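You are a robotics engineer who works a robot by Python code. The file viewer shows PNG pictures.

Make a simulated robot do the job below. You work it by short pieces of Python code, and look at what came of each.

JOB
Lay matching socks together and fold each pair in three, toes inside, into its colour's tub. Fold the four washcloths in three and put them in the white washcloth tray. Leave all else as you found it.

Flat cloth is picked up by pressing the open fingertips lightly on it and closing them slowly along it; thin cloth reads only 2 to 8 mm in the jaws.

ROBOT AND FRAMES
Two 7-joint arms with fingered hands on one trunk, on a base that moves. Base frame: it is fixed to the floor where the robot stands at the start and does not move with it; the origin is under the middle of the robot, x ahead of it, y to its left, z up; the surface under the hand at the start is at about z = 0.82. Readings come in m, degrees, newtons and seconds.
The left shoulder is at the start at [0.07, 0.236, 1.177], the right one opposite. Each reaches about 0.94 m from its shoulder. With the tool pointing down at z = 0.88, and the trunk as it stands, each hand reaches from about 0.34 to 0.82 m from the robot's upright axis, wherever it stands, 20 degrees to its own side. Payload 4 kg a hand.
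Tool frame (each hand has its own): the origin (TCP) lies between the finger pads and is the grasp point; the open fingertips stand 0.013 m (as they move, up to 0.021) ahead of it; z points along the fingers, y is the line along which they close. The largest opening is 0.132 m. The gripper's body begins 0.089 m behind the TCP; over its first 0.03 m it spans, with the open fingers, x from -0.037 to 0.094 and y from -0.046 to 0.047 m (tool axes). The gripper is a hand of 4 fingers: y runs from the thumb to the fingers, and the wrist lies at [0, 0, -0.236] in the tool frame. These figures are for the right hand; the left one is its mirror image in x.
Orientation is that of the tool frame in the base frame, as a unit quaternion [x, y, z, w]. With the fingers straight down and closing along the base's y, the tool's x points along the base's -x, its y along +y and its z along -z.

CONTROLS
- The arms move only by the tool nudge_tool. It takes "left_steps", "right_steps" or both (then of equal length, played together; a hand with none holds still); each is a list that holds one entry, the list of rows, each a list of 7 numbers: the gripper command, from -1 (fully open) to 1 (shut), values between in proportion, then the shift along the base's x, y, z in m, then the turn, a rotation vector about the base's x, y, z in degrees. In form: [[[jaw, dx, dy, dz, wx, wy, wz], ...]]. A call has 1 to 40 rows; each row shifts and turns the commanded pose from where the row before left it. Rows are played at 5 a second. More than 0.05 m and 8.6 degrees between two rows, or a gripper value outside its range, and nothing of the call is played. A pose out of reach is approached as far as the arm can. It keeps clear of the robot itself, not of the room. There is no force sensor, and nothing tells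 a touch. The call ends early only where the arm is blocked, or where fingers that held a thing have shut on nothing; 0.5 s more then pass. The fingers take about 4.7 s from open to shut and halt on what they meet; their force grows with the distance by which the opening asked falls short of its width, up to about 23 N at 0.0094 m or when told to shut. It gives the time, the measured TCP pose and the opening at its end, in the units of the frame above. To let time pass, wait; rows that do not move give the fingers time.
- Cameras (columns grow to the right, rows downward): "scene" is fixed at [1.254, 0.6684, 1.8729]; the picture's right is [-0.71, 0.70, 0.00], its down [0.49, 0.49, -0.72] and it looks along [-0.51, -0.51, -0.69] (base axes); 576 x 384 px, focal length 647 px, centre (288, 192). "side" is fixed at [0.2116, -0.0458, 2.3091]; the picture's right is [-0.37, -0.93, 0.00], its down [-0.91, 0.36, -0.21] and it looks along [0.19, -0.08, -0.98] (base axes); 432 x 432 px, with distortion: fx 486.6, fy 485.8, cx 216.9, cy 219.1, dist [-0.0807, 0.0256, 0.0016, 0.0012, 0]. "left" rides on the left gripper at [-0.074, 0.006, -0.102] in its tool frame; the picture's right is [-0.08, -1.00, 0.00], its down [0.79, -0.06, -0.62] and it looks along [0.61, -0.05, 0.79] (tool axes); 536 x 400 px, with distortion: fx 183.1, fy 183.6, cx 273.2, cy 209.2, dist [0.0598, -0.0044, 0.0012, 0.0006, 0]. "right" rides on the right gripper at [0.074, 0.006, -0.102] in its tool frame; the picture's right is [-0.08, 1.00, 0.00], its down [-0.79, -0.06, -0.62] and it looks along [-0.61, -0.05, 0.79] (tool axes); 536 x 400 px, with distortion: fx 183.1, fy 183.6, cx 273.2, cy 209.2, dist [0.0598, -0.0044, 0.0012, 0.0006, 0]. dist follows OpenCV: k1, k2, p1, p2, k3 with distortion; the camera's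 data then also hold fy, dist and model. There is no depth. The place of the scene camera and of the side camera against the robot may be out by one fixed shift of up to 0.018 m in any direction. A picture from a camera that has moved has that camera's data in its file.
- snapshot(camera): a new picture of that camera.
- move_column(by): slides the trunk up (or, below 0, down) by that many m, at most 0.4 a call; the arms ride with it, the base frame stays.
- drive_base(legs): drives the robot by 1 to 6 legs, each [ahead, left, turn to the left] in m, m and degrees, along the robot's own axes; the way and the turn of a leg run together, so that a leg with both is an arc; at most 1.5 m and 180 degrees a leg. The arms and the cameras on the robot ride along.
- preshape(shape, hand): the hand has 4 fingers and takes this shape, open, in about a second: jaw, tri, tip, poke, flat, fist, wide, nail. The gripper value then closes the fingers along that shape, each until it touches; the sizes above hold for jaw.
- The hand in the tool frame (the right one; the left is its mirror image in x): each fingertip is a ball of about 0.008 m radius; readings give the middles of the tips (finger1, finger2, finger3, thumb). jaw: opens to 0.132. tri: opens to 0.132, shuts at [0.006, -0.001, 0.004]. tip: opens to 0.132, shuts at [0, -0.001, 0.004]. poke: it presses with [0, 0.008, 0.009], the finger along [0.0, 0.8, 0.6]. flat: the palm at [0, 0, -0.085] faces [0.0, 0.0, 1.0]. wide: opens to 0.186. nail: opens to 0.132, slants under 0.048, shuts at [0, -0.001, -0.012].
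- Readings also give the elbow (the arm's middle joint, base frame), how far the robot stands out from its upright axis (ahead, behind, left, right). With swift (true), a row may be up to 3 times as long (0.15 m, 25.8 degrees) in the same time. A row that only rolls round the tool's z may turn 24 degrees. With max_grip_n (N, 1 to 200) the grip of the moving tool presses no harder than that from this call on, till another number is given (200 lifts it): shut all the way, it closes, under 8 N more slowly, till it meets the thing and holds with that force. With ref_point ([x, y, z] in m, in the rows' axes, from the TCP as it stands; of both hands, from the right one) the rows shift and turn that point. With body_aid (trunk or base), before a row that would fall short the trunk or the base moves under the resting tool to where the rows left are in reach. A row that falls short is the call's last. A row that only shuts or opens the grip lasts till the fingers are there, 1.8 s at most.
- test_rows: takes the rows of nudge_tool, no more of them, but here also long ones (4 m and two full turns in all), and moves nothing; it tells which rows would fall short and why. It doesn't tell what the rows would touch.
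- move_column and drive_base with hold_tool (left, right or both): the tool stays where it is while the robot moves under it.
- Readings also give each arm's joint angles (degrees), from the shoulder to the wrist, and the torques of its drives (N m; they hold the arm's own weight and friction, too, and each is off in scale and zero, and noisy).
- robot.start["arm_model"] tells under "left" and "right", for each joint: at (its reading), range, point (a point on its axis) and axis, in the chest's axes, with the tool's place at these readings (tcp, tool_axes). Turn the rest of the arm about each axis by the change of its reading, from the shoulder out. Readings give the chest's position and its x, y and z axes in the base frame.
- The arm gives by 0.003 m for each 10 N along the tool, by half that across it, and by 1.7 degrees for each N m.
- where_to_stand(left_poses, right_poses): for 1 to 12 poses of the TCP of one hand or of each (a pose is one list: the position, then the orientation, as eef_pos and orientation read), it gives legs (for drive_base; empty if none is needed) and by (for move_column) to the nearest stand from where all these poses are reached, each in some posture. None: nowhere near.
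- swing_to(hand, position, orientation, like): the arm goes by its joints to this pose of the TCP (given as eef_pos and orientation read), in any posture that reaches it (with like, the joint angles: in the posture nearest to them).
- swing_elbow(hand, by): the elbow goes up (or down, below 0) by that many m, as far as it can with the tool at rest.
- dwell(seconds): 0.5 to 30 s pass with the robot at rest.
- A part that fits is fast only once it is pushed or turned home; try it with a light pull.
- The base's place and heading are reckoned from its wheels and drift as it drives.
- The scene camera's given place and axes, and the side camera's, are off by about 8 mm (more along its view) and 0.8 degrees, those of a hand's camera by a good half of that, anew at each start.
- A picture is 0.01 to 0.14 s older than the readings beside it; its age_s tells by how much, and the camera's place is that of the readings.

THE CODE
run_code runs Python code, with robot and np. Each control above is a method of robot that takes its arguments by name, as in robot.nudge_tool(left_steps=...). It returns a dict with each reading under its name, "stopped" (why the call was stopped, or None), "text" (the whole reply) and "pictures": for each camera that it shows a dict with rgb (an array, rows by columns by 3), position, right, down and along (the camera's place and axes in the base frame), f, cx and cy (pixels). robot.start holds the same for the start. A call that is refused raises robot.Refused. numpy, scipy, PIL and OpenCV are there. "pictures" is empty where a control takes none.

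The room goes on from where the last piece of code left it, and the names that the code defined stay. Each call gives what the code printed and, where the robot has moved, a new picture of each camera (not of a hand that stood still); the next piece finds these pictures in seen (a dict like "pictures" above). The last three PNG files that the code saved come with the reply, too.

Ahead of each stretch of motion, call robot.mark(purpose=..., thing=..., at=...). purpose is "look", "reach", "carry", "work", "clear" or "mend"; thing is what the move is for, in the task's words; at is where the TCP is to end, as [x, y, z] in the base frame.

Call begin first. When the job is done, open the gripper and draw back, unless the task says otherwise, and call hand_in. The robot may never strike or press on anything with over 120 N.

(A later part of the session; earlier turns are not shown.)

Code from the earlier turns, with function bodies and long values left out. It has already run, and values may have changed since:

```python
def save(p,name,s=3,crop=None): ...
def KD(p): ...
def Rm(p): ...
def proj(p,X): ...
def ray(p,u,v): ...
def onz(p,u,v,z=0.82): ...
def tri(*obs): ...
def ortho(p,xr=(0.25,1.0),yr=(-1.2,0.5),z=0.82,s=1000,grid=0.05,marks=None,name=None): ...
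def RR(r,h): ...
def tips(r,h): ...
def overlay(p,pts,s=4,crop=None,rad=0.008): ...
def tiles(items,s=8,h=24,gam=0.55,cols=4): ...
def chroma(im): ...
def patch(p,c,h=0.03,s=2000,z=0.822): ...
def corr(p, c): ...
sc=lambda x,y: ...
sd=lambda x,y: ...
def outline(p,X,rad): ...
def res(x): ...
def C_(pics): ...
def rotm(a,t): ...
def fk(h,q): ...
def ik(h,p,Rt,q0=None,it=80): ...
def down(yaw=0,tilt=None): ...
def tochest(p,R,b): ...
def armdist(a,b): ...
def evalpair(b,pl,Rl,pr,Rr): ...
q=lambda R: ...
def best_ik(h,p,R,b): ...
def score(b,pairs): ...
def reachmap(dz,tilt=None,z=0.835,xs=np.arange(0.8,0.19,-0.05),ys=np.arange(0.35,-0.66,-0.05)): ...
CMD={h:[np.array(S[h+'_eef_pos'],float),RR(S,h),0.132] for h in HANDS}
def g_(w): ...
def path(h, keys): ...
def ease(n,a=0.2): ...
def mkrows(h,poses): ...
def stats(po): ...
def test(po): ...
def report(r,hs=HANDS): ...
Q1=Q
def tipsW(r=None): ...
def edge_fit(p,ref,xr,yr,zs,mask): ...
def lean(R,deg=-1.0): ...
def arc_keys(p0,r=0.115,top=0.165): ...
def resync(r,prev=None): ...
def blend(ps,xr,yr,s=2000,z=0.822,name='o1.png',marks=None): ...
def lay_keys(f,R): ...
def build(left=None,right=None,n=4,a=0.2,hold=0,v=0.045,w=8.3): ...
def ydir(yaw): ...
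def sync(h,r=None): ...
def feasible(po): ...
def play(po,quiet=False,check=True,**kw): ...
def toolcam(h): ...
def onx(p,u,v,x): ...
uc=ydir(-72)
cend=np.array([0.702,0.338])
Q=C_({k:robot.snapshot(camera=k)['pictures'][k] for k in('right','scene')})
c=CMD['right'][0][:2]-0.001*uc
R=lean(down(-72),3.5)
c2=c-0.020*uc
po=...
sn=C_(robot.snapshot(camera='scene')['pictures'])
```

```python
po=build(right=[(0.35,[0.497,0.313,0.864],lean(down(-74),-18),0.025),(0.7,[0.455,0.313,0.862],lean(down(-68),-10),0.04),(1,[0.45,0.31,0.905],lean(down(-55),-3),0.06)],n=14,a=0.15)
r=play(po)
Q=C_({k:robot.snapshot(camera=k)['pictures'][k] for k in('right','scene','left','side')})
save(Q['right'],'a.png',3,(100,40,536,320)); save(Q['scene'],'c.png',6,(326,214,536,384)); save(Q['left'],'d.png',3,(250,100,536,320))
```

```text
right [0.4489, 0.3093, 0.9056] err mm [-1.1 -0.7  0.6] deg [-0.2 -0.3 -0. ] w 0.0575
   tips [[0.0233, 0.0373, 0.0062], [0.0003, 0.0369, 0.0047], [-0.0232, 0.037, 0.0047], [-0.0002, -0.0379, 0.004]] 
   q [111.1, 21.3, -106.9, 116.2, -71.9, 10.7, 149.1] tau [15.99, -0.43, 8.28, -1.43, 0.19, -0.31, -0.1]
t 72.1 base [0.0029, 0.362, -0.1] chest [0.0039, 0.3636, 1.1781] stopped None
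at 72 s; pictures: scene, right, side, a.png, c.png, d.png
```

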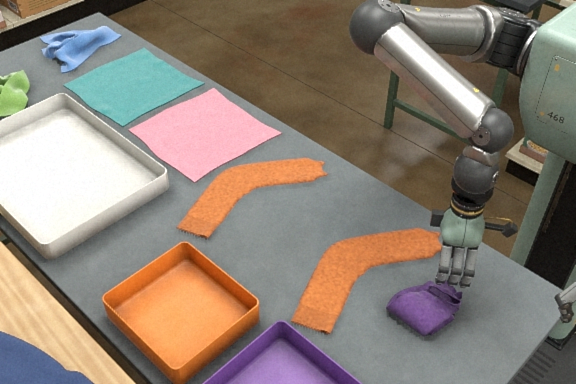

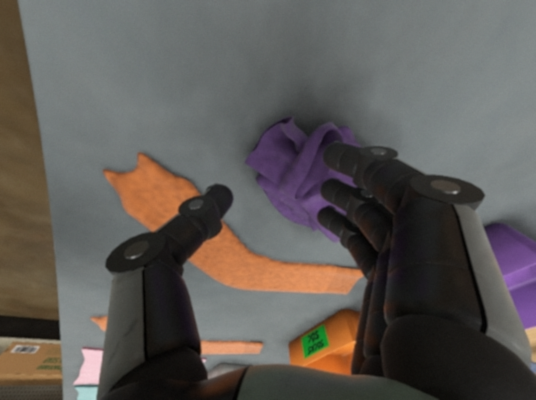

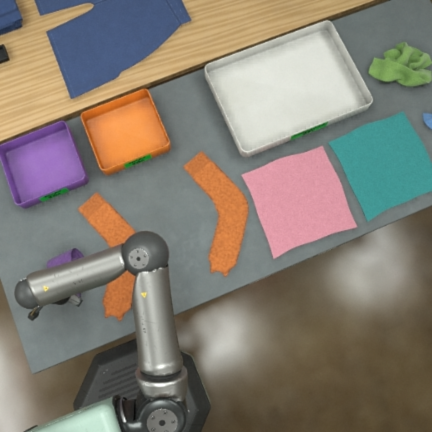

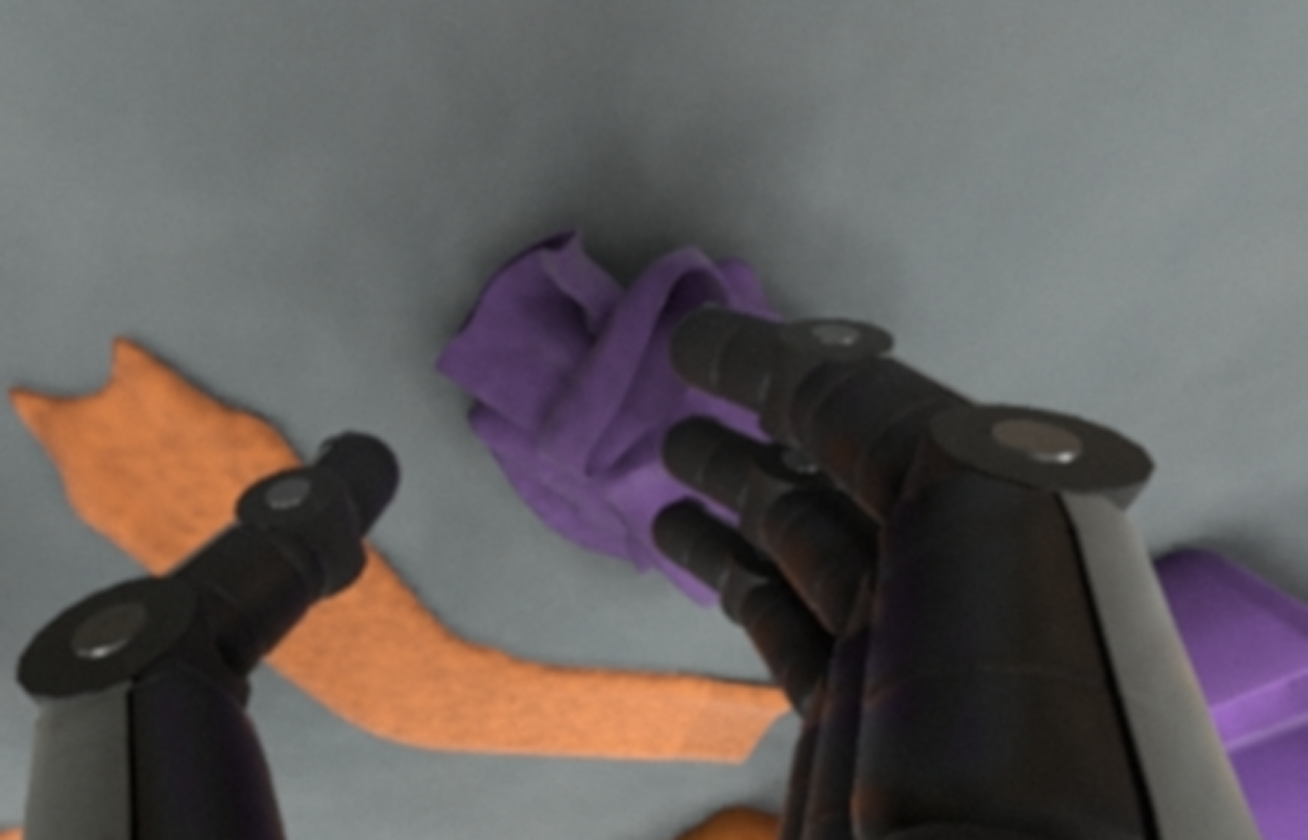

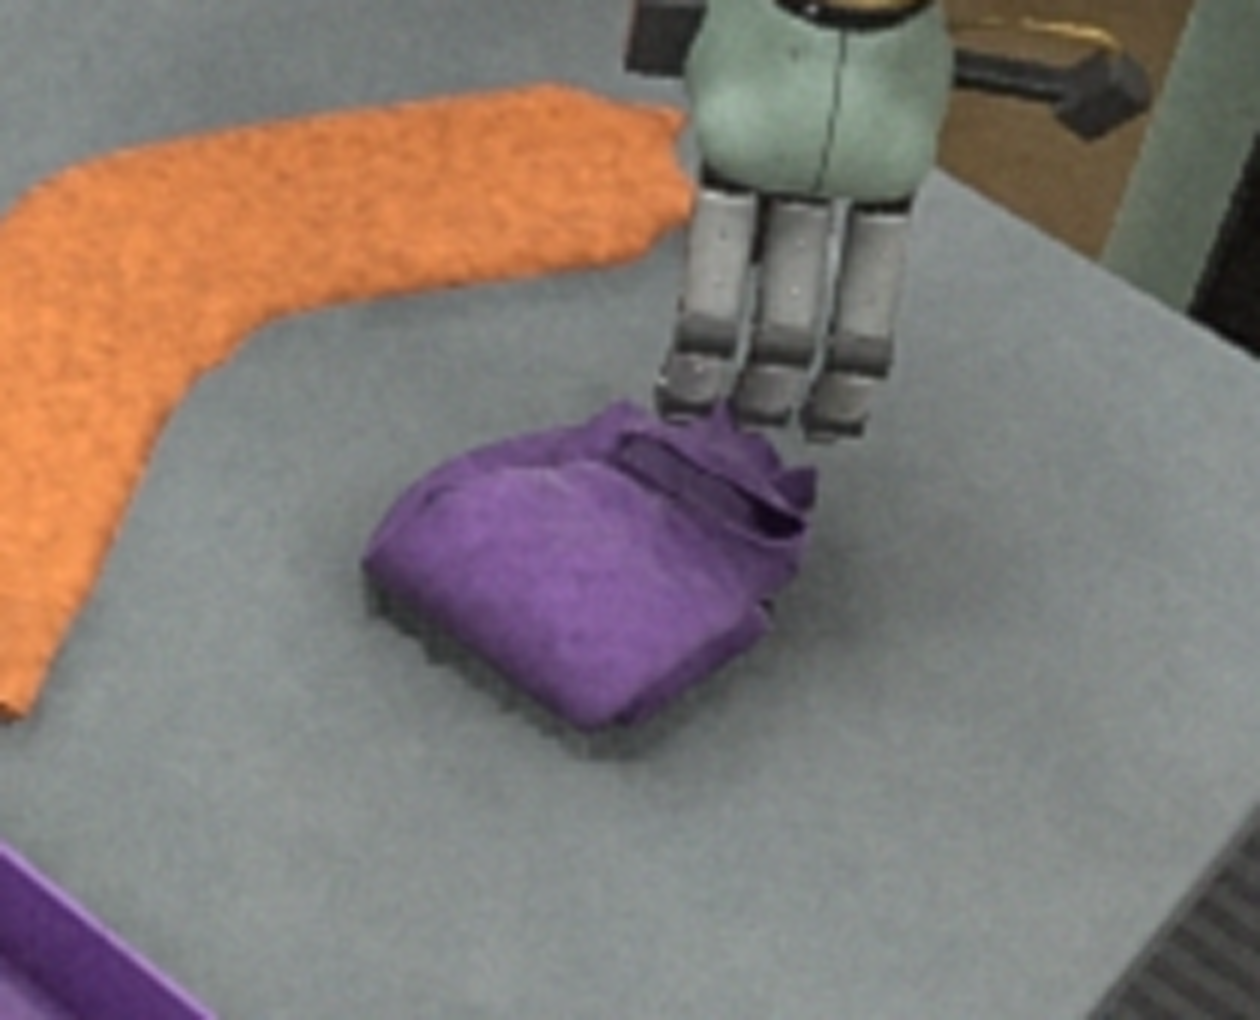

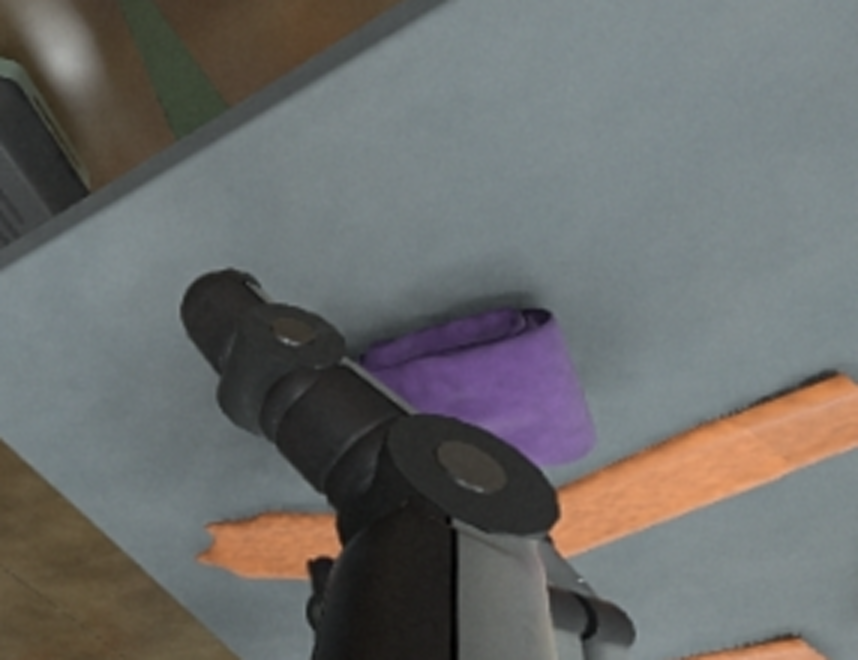

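```python
blend([Q['scene'],Q['right'],Q['left']],(0.40,0.64),(0.2,0.42),2500,z=0.835,marks=tipsW())
save(Q['left'],'a.png',3)
L=Q['left']
print('foot',onz(L,290,93,0),[np.round(onz(L,u,v,z),3) for (u,v) in((292,97),(400,8)) for z in(0.0,0.1,0.2)])
print('leg top',[np.round(onz(L,316,140,z),3) for z in(0.3,0.4,0.5,0.6)])
```

```text
foot [0.471003   0.48096408 0.        ] [array([0.471, 0.462, 0.   ]), array([0.47 , 0.477, 0.1  ]), array([0.469, 0.492, 0.2  ]), array([0.947, 0.482, 0.   ]), array([0.901, 0.495, 0.1  ]), array([0.855, 0.508, 0.2  ])]
leg top [array([0.479, 0.326, 0.3  ]), array([0.476, 0.365, 0.4  ]), array([0.473, 0.404, 0.5  ]), array([0.47 , 0.443, 0.6  ])]
at 72 s; pictures: o1.png, a.png
```

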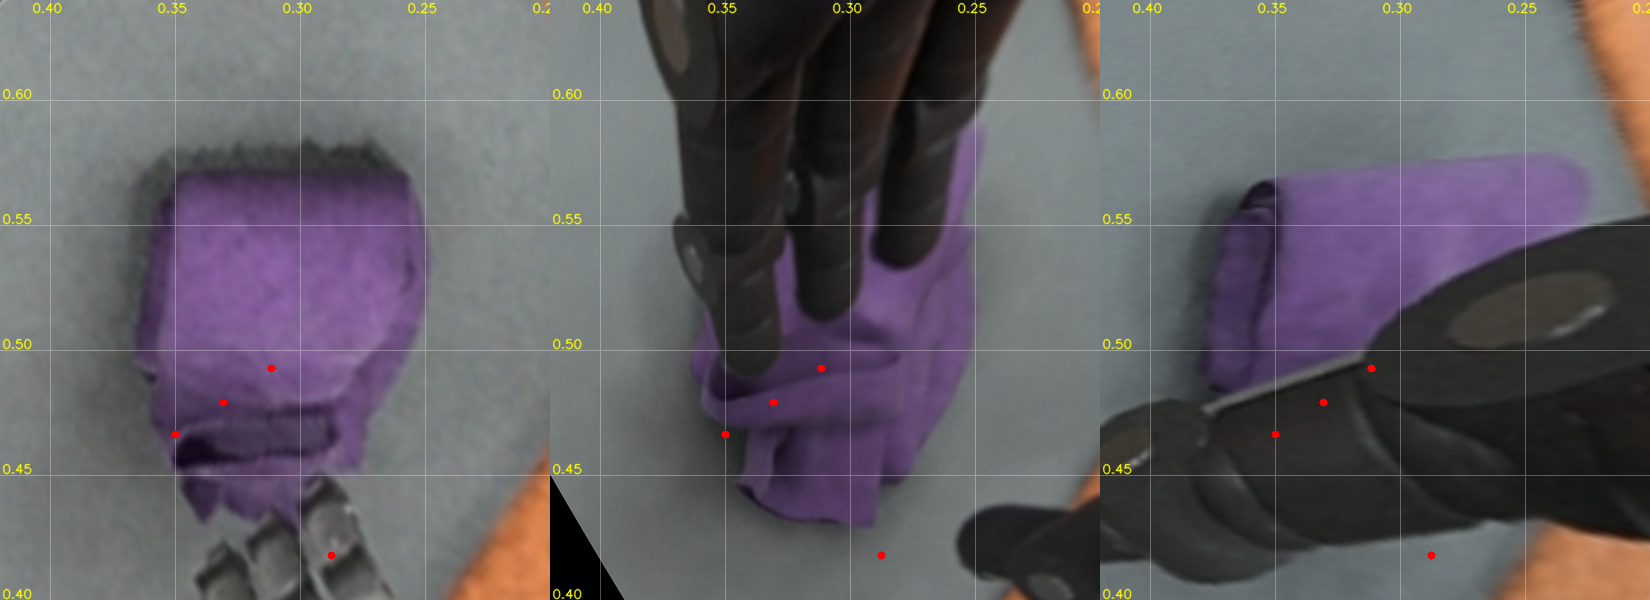

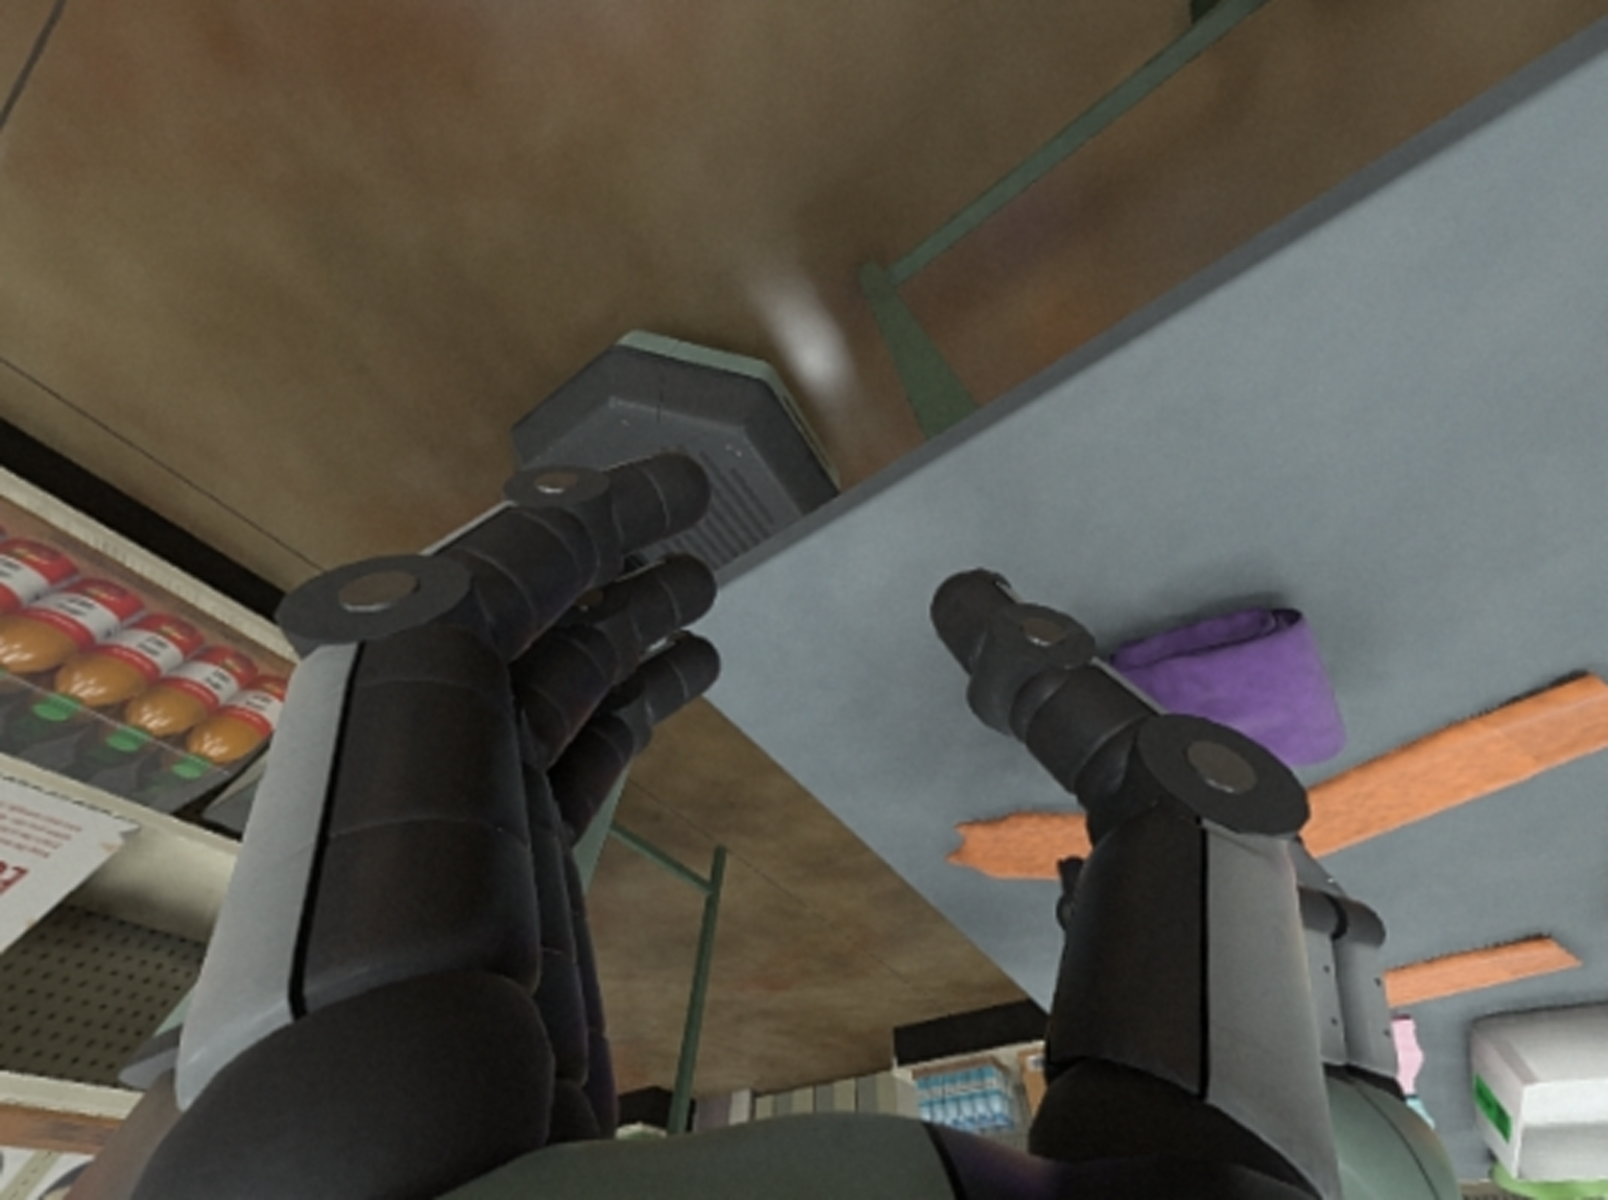

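```python
def from_tips(F,Th):
    # pose whose middle finger tip is at F and thumb tip at Th
    F=np.array(F,float);Th=np.array(Th,float);d=F-Th;s=np.linalg.norm(d)
    yaw=np.degrees(np.arctan2(-d[0],d[1])); ln=np.degrees(np.arcsin(-d[2]/s)-np.arcsin(min(1,0.0017/max(s,0.03))))
    R=lean(down(yaw),ln); w=max(s-0.0175,0)
    return F-R.apply([0,w/2+0.008,0.005]),R,w
def sweep(F0,F1,T0,T1,shut=True):
    F0,F1,T0,T1=map(lambda a:np.array(a,float),(F0,F1,T0,T1))
    def f(s):
        p,R,w=from_tips(F0+(F1-F0)*s,T0+(T1-T0)*s)
        return p,R,(0.0 if (s>0.999 and shut) else w)
    return f
ub=ydir(82); Th=np.array([0.502,0.312,0.849]); F0=np.r_[Th[:2]+0.083*ub,0.8265]
p,R,w=from_tips(F0,Th); print(p,w,np.degrees(R.as_rotvec()))
po=build(left=[(0.35,[0.42,0.51,0.95],None,None),(0.8,p+[-0.005,0.025,0.065],R,w),(1,p+[0,0,0.035],R,w)],
         right=[(0.5,[0.47,0.17,0.96],down(-60),None),(1,[0.50,0.09,0.98],down(-70),0.05)],n=14,a=0.2)
stats(po)
robot.mark(purpose='reach',thing='folded purple pair',at=list(p))
r=play(po)
Q=C_({k:robot.snapshot(camera=k)['pictures'][k] for k in('left','scene')})
blend([Q['left']],(0.38,0.62),(0.2,0.42),3500,z=0.83,marks=tipsW()); save(Q['left'],'a.png',3,(100,40,536,320))
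```

```text
[0.45919479 0.31801588 0.84159627] 0.0684956394243336 [-111.57806621  128.35588231  -15.79962578]
left 14 rows, max step 0.042 m 6.4 deg
right 14 rows, max step 0.029 m 1.8 deg
left [0.4578, 0.3183, 0.8775] err mm [-1.4  0.3  0.9] deg [ 0.   0.2 -0.1] w 0.0678
   tips [[-0.0232, 0.0414, 0.0045], [-0.0009, 0.0417, 0.0049], [0.0227, 0.0421, 0.0053], [0.0002, -0.0439, 0.0039]] 
   q [115.5, 1.9, -114.6, 111.9, -61.4, 1.5, 10.4] tau [17.84, 4.08, 7.4, -1.82, 0.02, -0.23, -0.04]
right [0.4992, 0.0889, 0.9808] err mm [-0.8 -1.1  0.8] deg [-0.1  0.1  0. ] w 0.0512
   tips [[0.0229, 0.0341, 0.005], [-0.0001, 0.0338, 0.0053], [-0.0228, 0.0334, 0.005], [0.0002, -0.0358, 0.0031]] 
   q [130.7, 44.7, -124.7, 110.2, -76.7, 24.4, 129.5] tau [15.04, -5.59, 7.87, -2.26, 0.14, -0.17, -0.11]
t 76.0 base [0.0029, 0.3619, -0.1] chest [0.0042, 0.3616, 1.1775] stopped None
at 76 s; pictures: scene, right, left, side, o1.png, a.png
```

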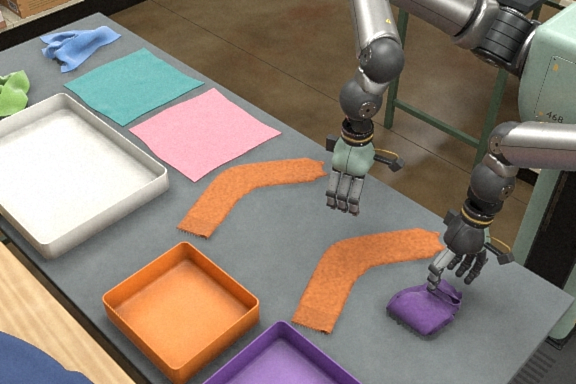

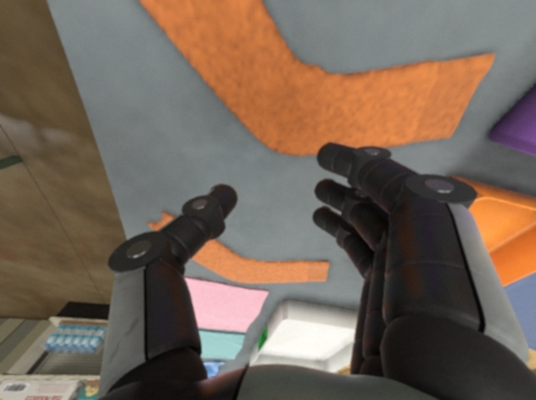

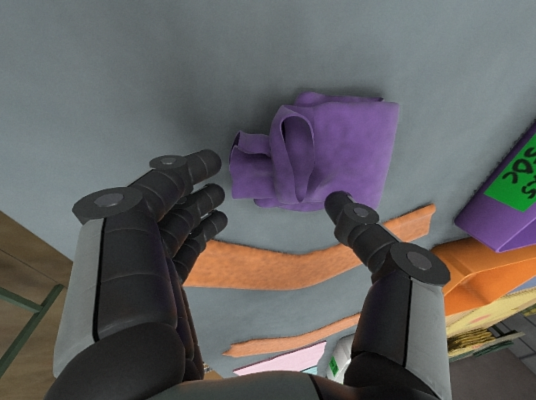

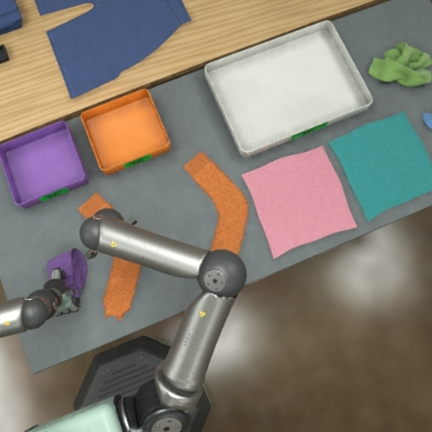

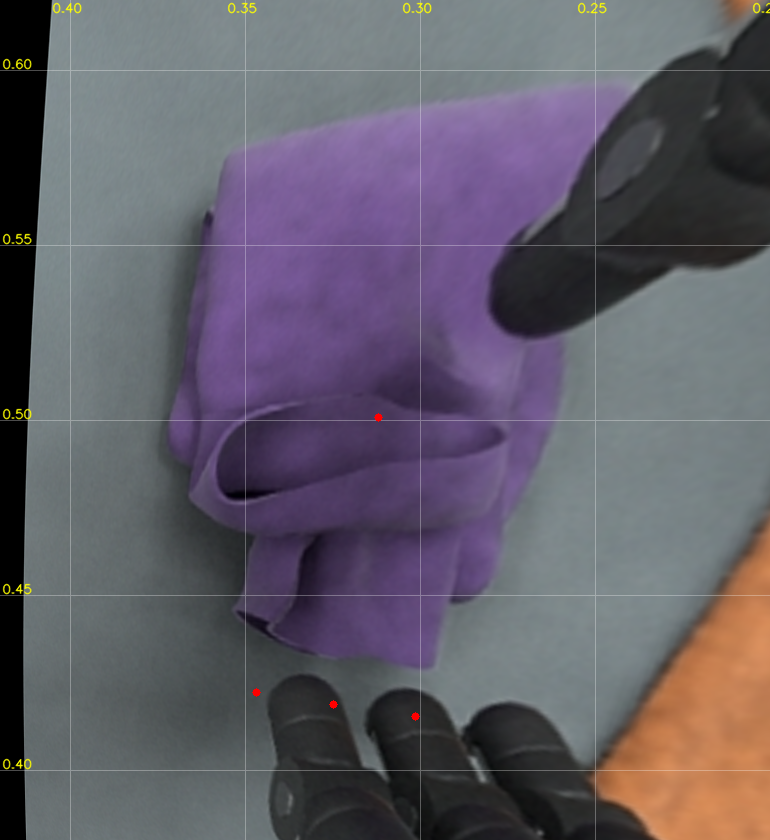

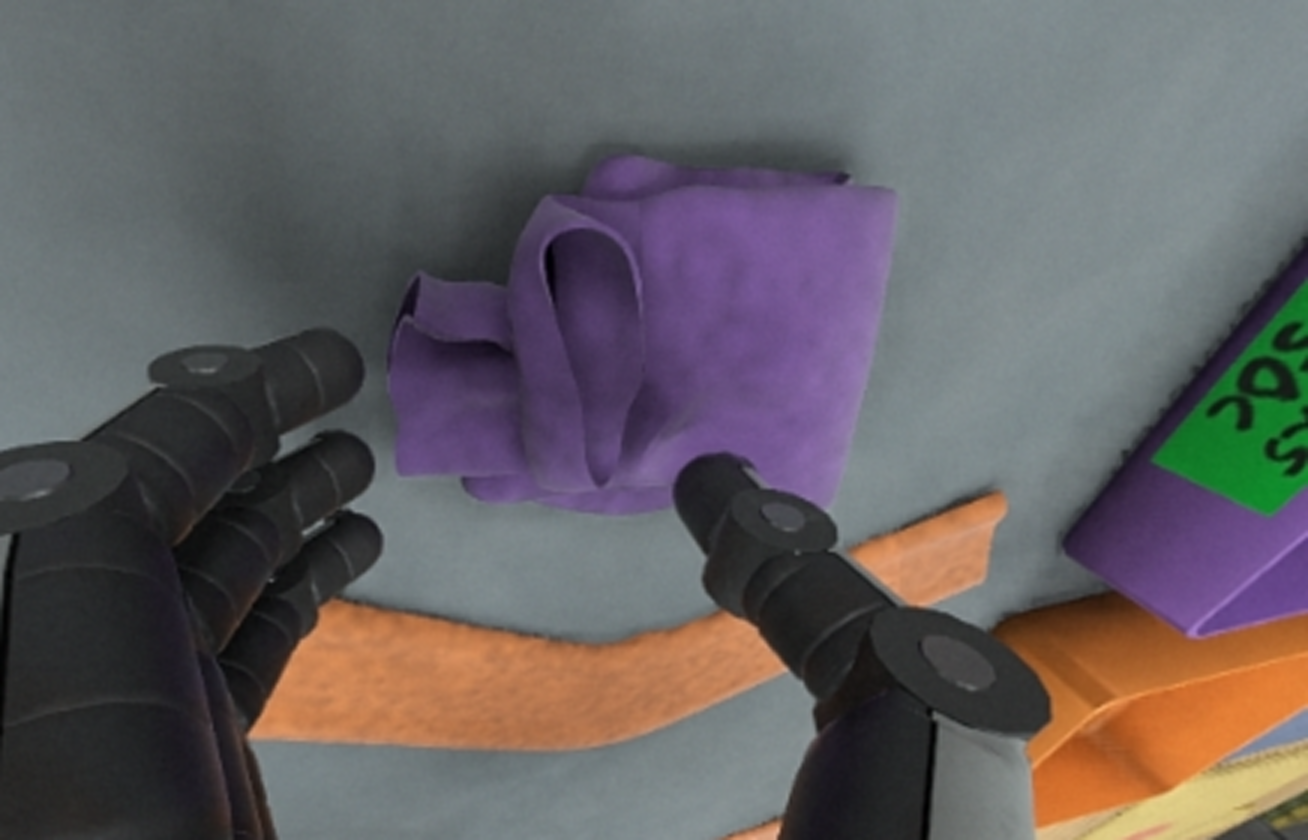

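```python
Th0=np.array([0.511,0.314,0.849]); F0=np.r_[Th0[:2]+0.09*ub,0.8262]
p,R,w=from_tips(F0,Th0)
r=play(build(left=[(1,p,R,w)],n=5,a=0.3))
Th1=np.array([0.501,0.3155,0.8435]); F1=np.r_[Th1[:2]+0.023*ub,0.8268]
po=build(left=sweep(F0,F1,Th0,Th1),n=14,a=0,hold=2); stats(po)
r=play(po)
Q=C_({k:robot.snapshot(camera=k)['pictures'][k] for k in('left','scene')})
save(Q['left'],'a.png',3,(100,40,536,320));save(Q['scene'],'c.png',6,(346,214,556,384))
```

```text
left [0.4635, 0.3209, 0.8427] err mm [-1.3  0.4  1.2] deg [ 0.3 -0.2 -0.1] w 0.0739
   tips [[-0.023, 0.0456, 0.0048], [-0.0003, 0.0454, 0.0059], [0.023, 0.0449, 0.0051], [0.0013, -0.0468, 0.0043]] 
   q [111.5, 0.8, -117.6, 109.3, -59.9, -1.4, 8.4] tau [16.58, 2.3, 7.36, -1.79, 0.22, -0.06, -0.11]
t 77.2 base [0.0029, 0.3619, -0.1] chest [0.0043, 0.3615, 1.1775] stopped None
left 16 rows, max step 0.002 m 4.1 deg
left [0.4854, 0.318, 0.8393] err mm [-1.4  0.5  1. ] deg [-0.   0.2 -0.3] w 0.0029
   tips [[-0.0231, 0.0101, 0.0064], [0.0005, 0.011, 0.0065], [0.0233, 0.0072, 0.0061], [-0.0002, -0.0182, 0.0053]] 
   q [111.8, -4.5, -122.4, 116.4, -61.4, -25.3, 20.4] tau [16.64, 3.41, 6.3, -1.46, -0.24, -0.39, -0.1]
t 80.9 base [0.0029, 0.362, -0.1] chest [0.0038, 0.3611, 1.178] stopped None
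at 82 s; pictures: scene, left, side, a.png, c.png
```

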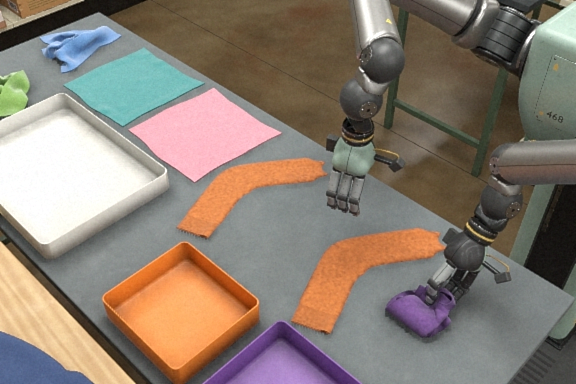

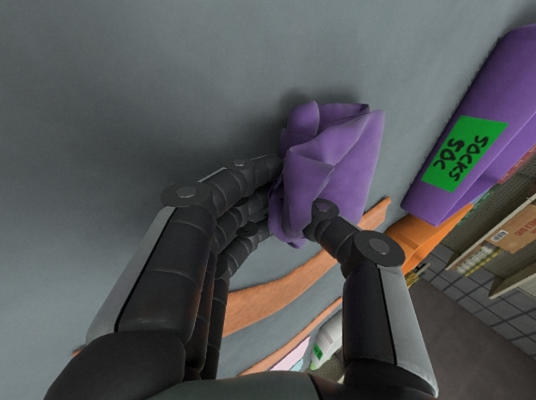

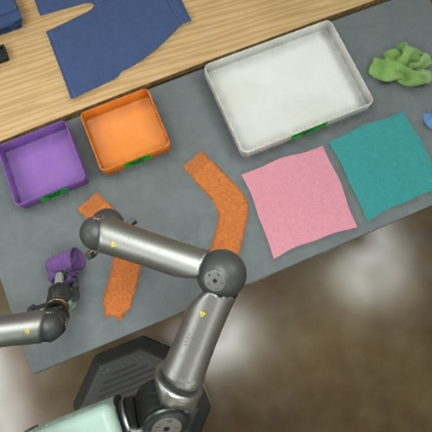

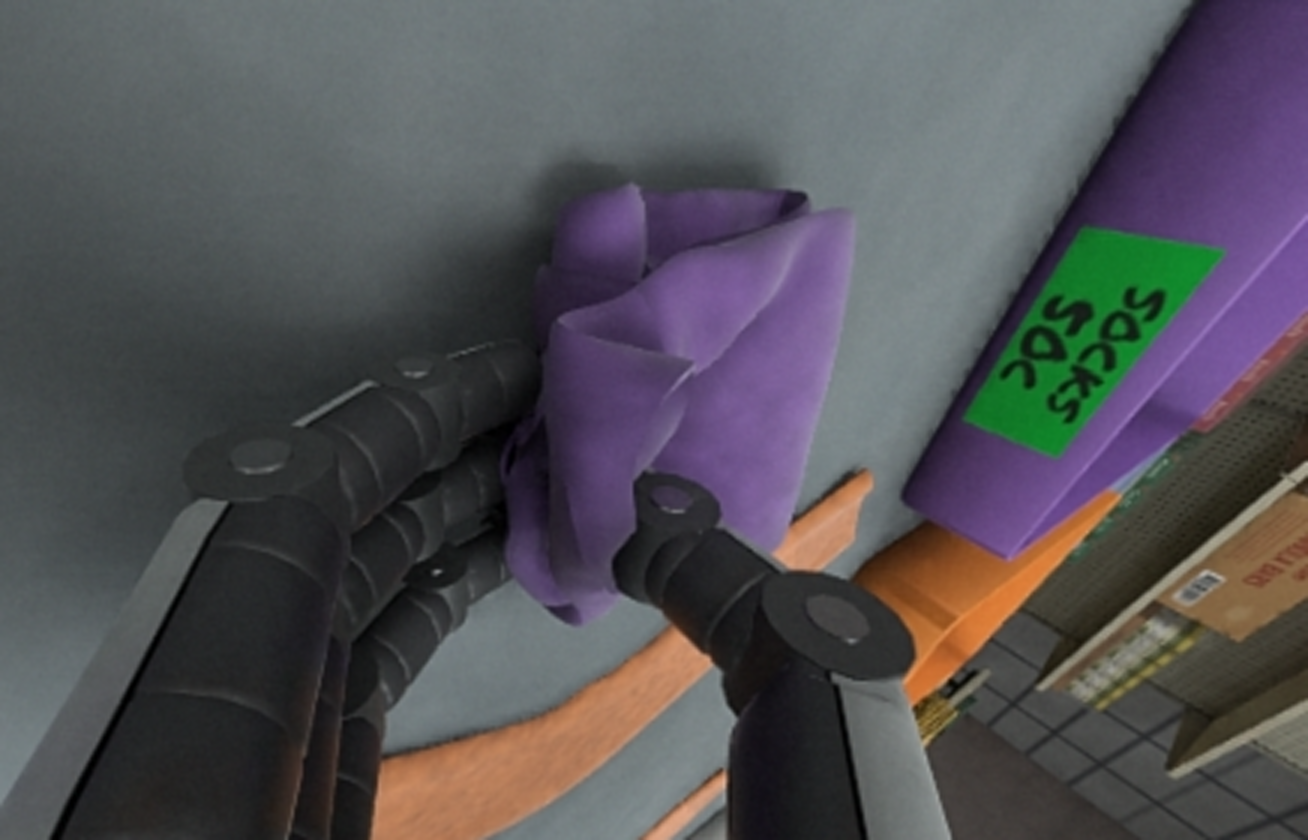

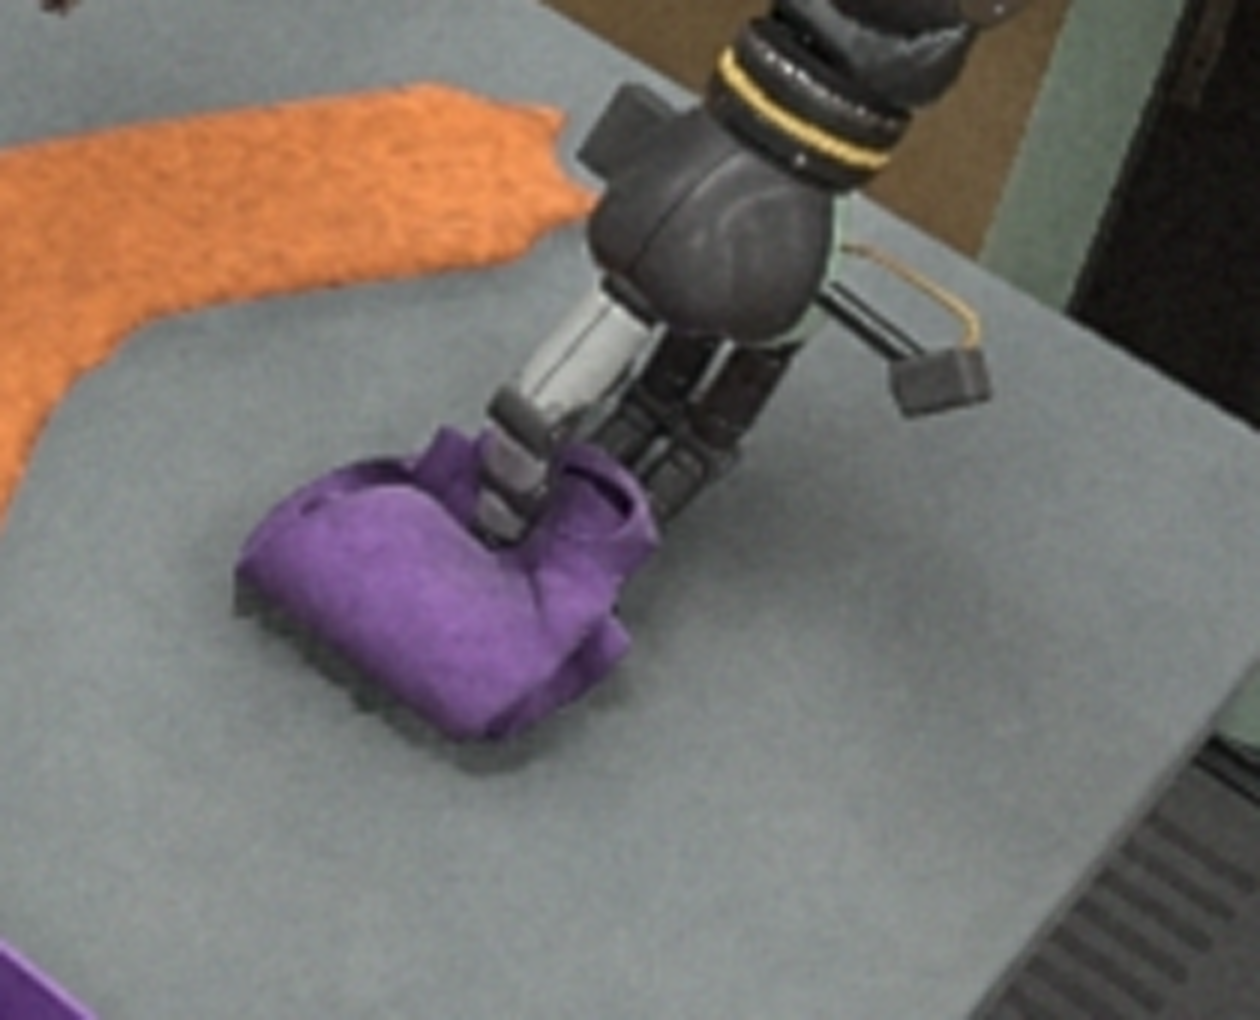

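```python
robot.mark(purpose='carry',thing='folded purple pair to the purple tub',at=[0.83,0.268,0.86])
r=play(build(left=[(1,[0.50,0.316,0.905],lean(down(85),42),None)],n=7,a=0.3))
Q=C_({k:robot.snapshot(camera=k)['pictures'][k] for k in('left','scene','right')})
save(Q['left'],'a.png',3,(100,40,536,320));save(Q['scene'],'c.png',6,(346,194,556,364))
```

```text
left [0.4987, 0.3157, 0.9055] err mm [-1.3 -0.3  0.5] deg [0.2 0.2 0. ] w 0.0008
   tips [[-0.023, 0.0041, 0.0051], [0.0001, 0.0095, 0.0063], [0.0232, 0.0013, 0.0047], [0.0002, -0.0166, 0.005]] 
   q [119.3, -7.4, -118.4, 120.1, -69.8, -26.0, 32.2] tau [15.73, 4.52, 5.78, -2.14, -0.7, -0.63, -0.04]
t 83.7 base [0.0029, 0.362, -0.1] chest [0.0038, 0.3611, 1.1774] stopped None
at 84 s; pictures: scene, left, side, a.png, c.png
```

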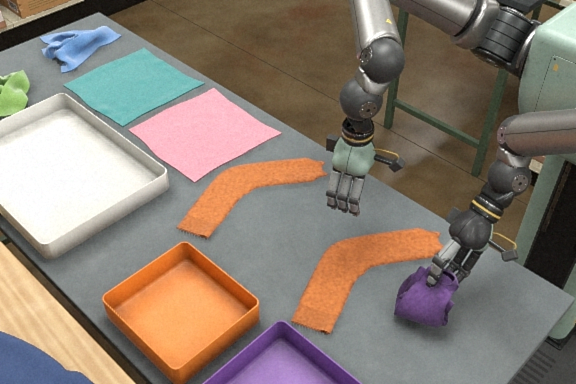

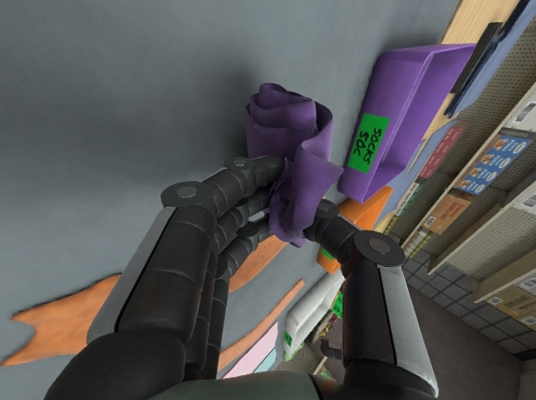

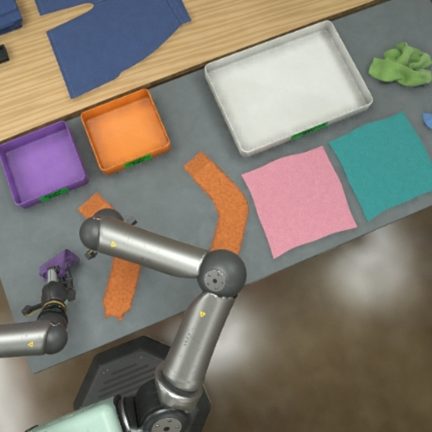

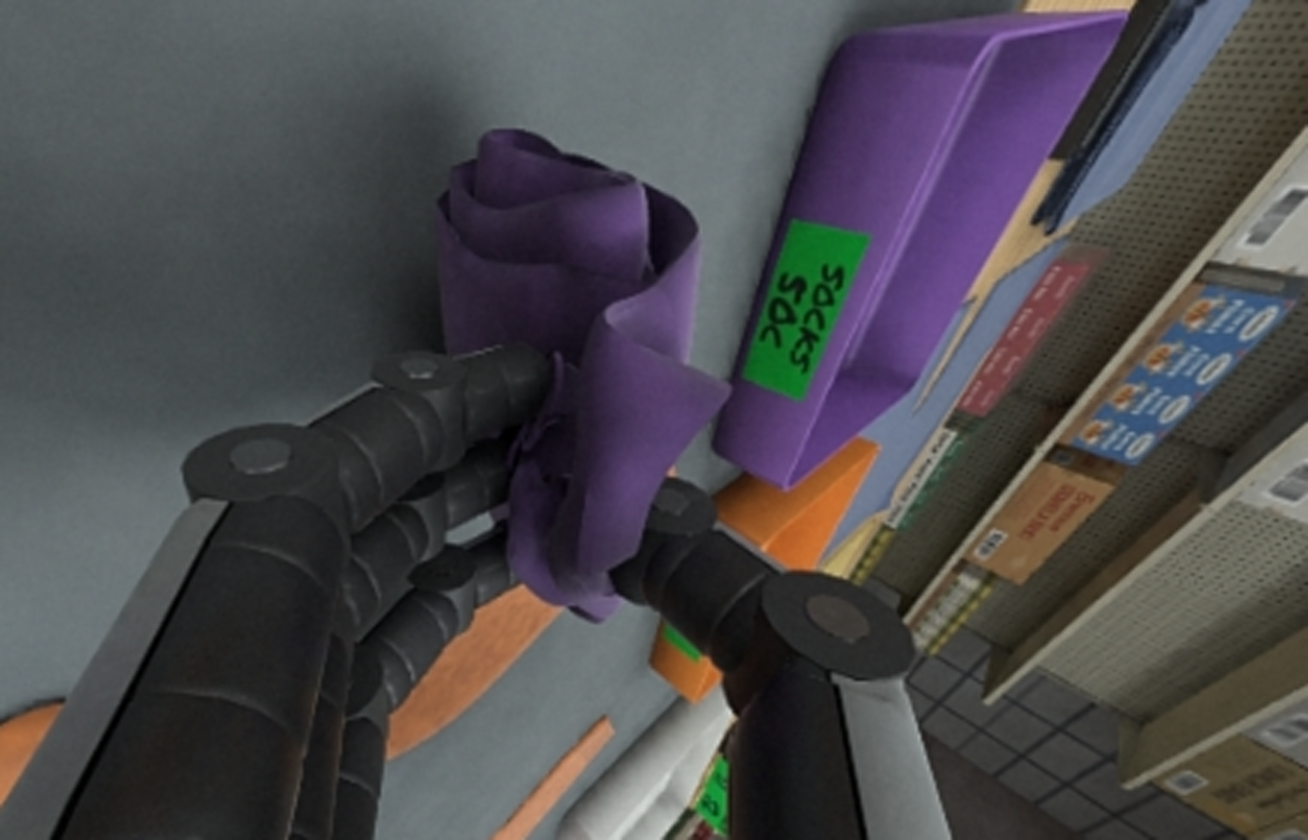

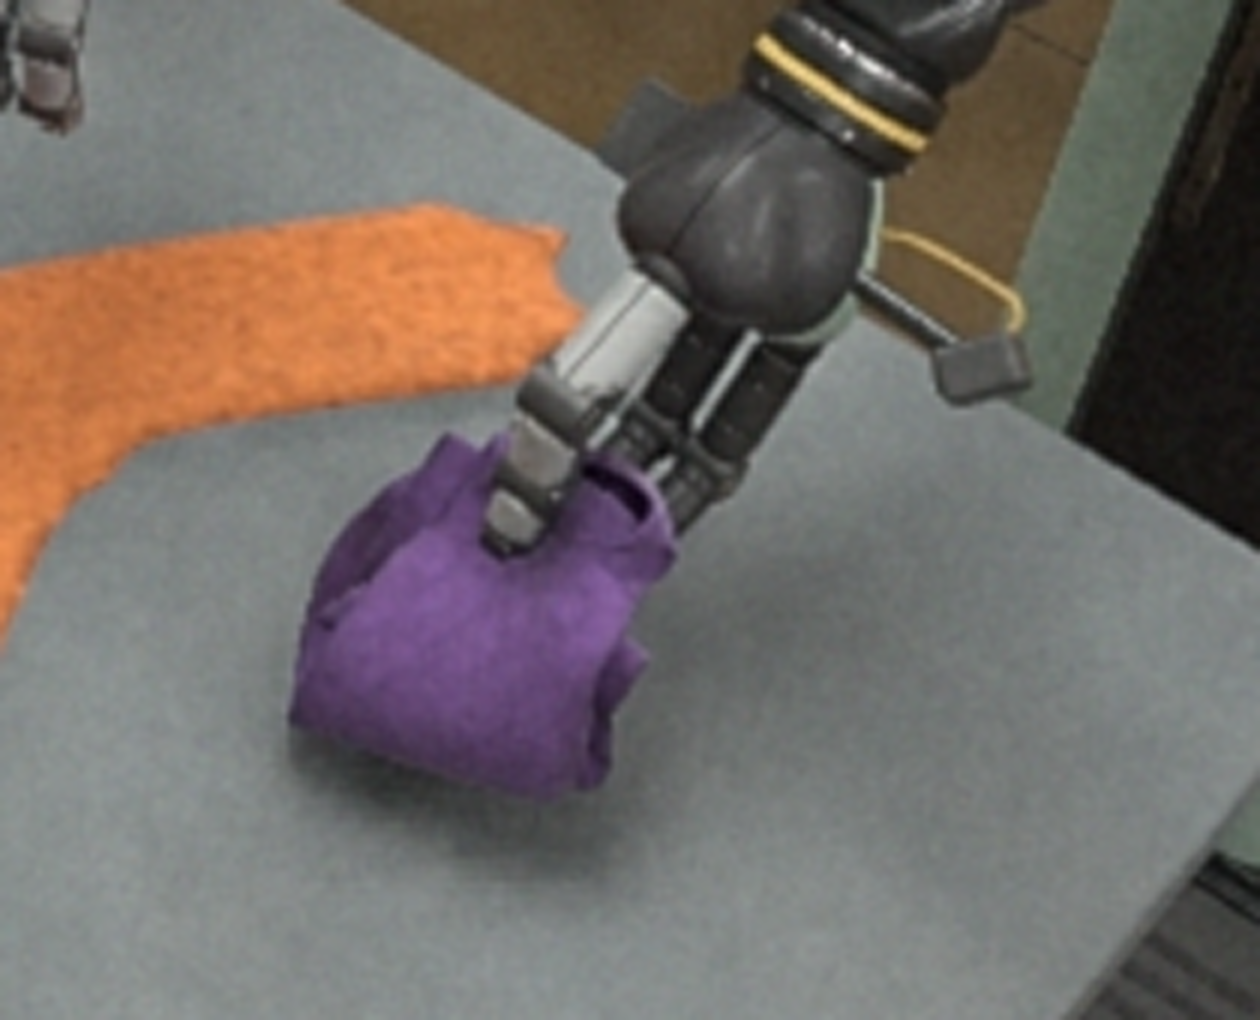

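```python
r=play(build(left=[(0.5,[0.55,0.31,0.965],None,None),(1,[0.66,0.29,0.985],lean(down(90),40),None)],n=9,a=0.25))
r=robot.drive_base(legs=[[0.085,-0.19,0]],hold_tool='left'); LAST=r; resync(r); report(r)
Q=C_({k:robot.snapshot(camera=k)['pictures'][k] for k in('left','scene','right','side')})
save(Q['left'],'a.png',3,(100,20,536,320));save(Q['scene'],'c.png',5,(226,164,456,384))
blend([Q1['side'],Q['right']],(0.3,0.8),(-0.35,0.1),1700)
```

```text
left [0.6592, 0.2904, 0.9852] err mm [-0.8  0.4  0.2] deg [0.1 0.1 0.1] w 0.0007
   tips [[-0.023, 0.0041, 0.0051], [0.0001, 0.0095, 0.0063], [0.0232, 0.0013, 0.0047], [0.0002, -0.0166, 0.005]] 
   q [120.1, -5.0, -118.4, 86.9, -62.2, -8.5, 2.6] tau [20.09, 5.81, 6.83, -4.15, 0.12, -0.71, -0.01]
t 86.1 base [0.0029, 0.3619, -0.1] chest [0.0045, 0.3606, 1.1779] stopped None
left [0.6563, 0.2902, 0.9853] err mm [0. 0. 0.] deg [0. 0. 0.] w 0.0007
   tips [[-0.023, 0.0041, 0.0051], [0.0001, 0.0095, 0.0063], [0.0232, 0.0013, 0.0047], [0.0002, -0.0166, 0.005]] 
   q [129.1, 25.7, -123.2, 125.5, -62.0, -19.5, 5.3] tau [17.15, -0.3, 7.25, -3.39, 0.0, -0.62, -0.11]
right [0.5789, -0.1009, 0.981] err mm [0. 0. 0.] deg [0. 0. 0.] w 0.0512
   tips [[0.0229, 0.0341, 0.005], [-0.0001, 0.0338, 0.0053], [-0.0228, 0.0334, 0.005], [0.0002, -0.0358, 0.0031]] 
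   q [130.8, 44.8, -124.7, 110.3, -76.7, 24.5, 129.6] tau [14.98, -5.19, 7.85, -2.55, 0.14, -0.26, -0.17]
t 91.2 base [0.0787, 0.1726, -0.3] chest [0.0853, 0.1736, 1.177] stopped None
at 92 s; pictures: scene, right, left, side, a.png, c.png, o1.png
```

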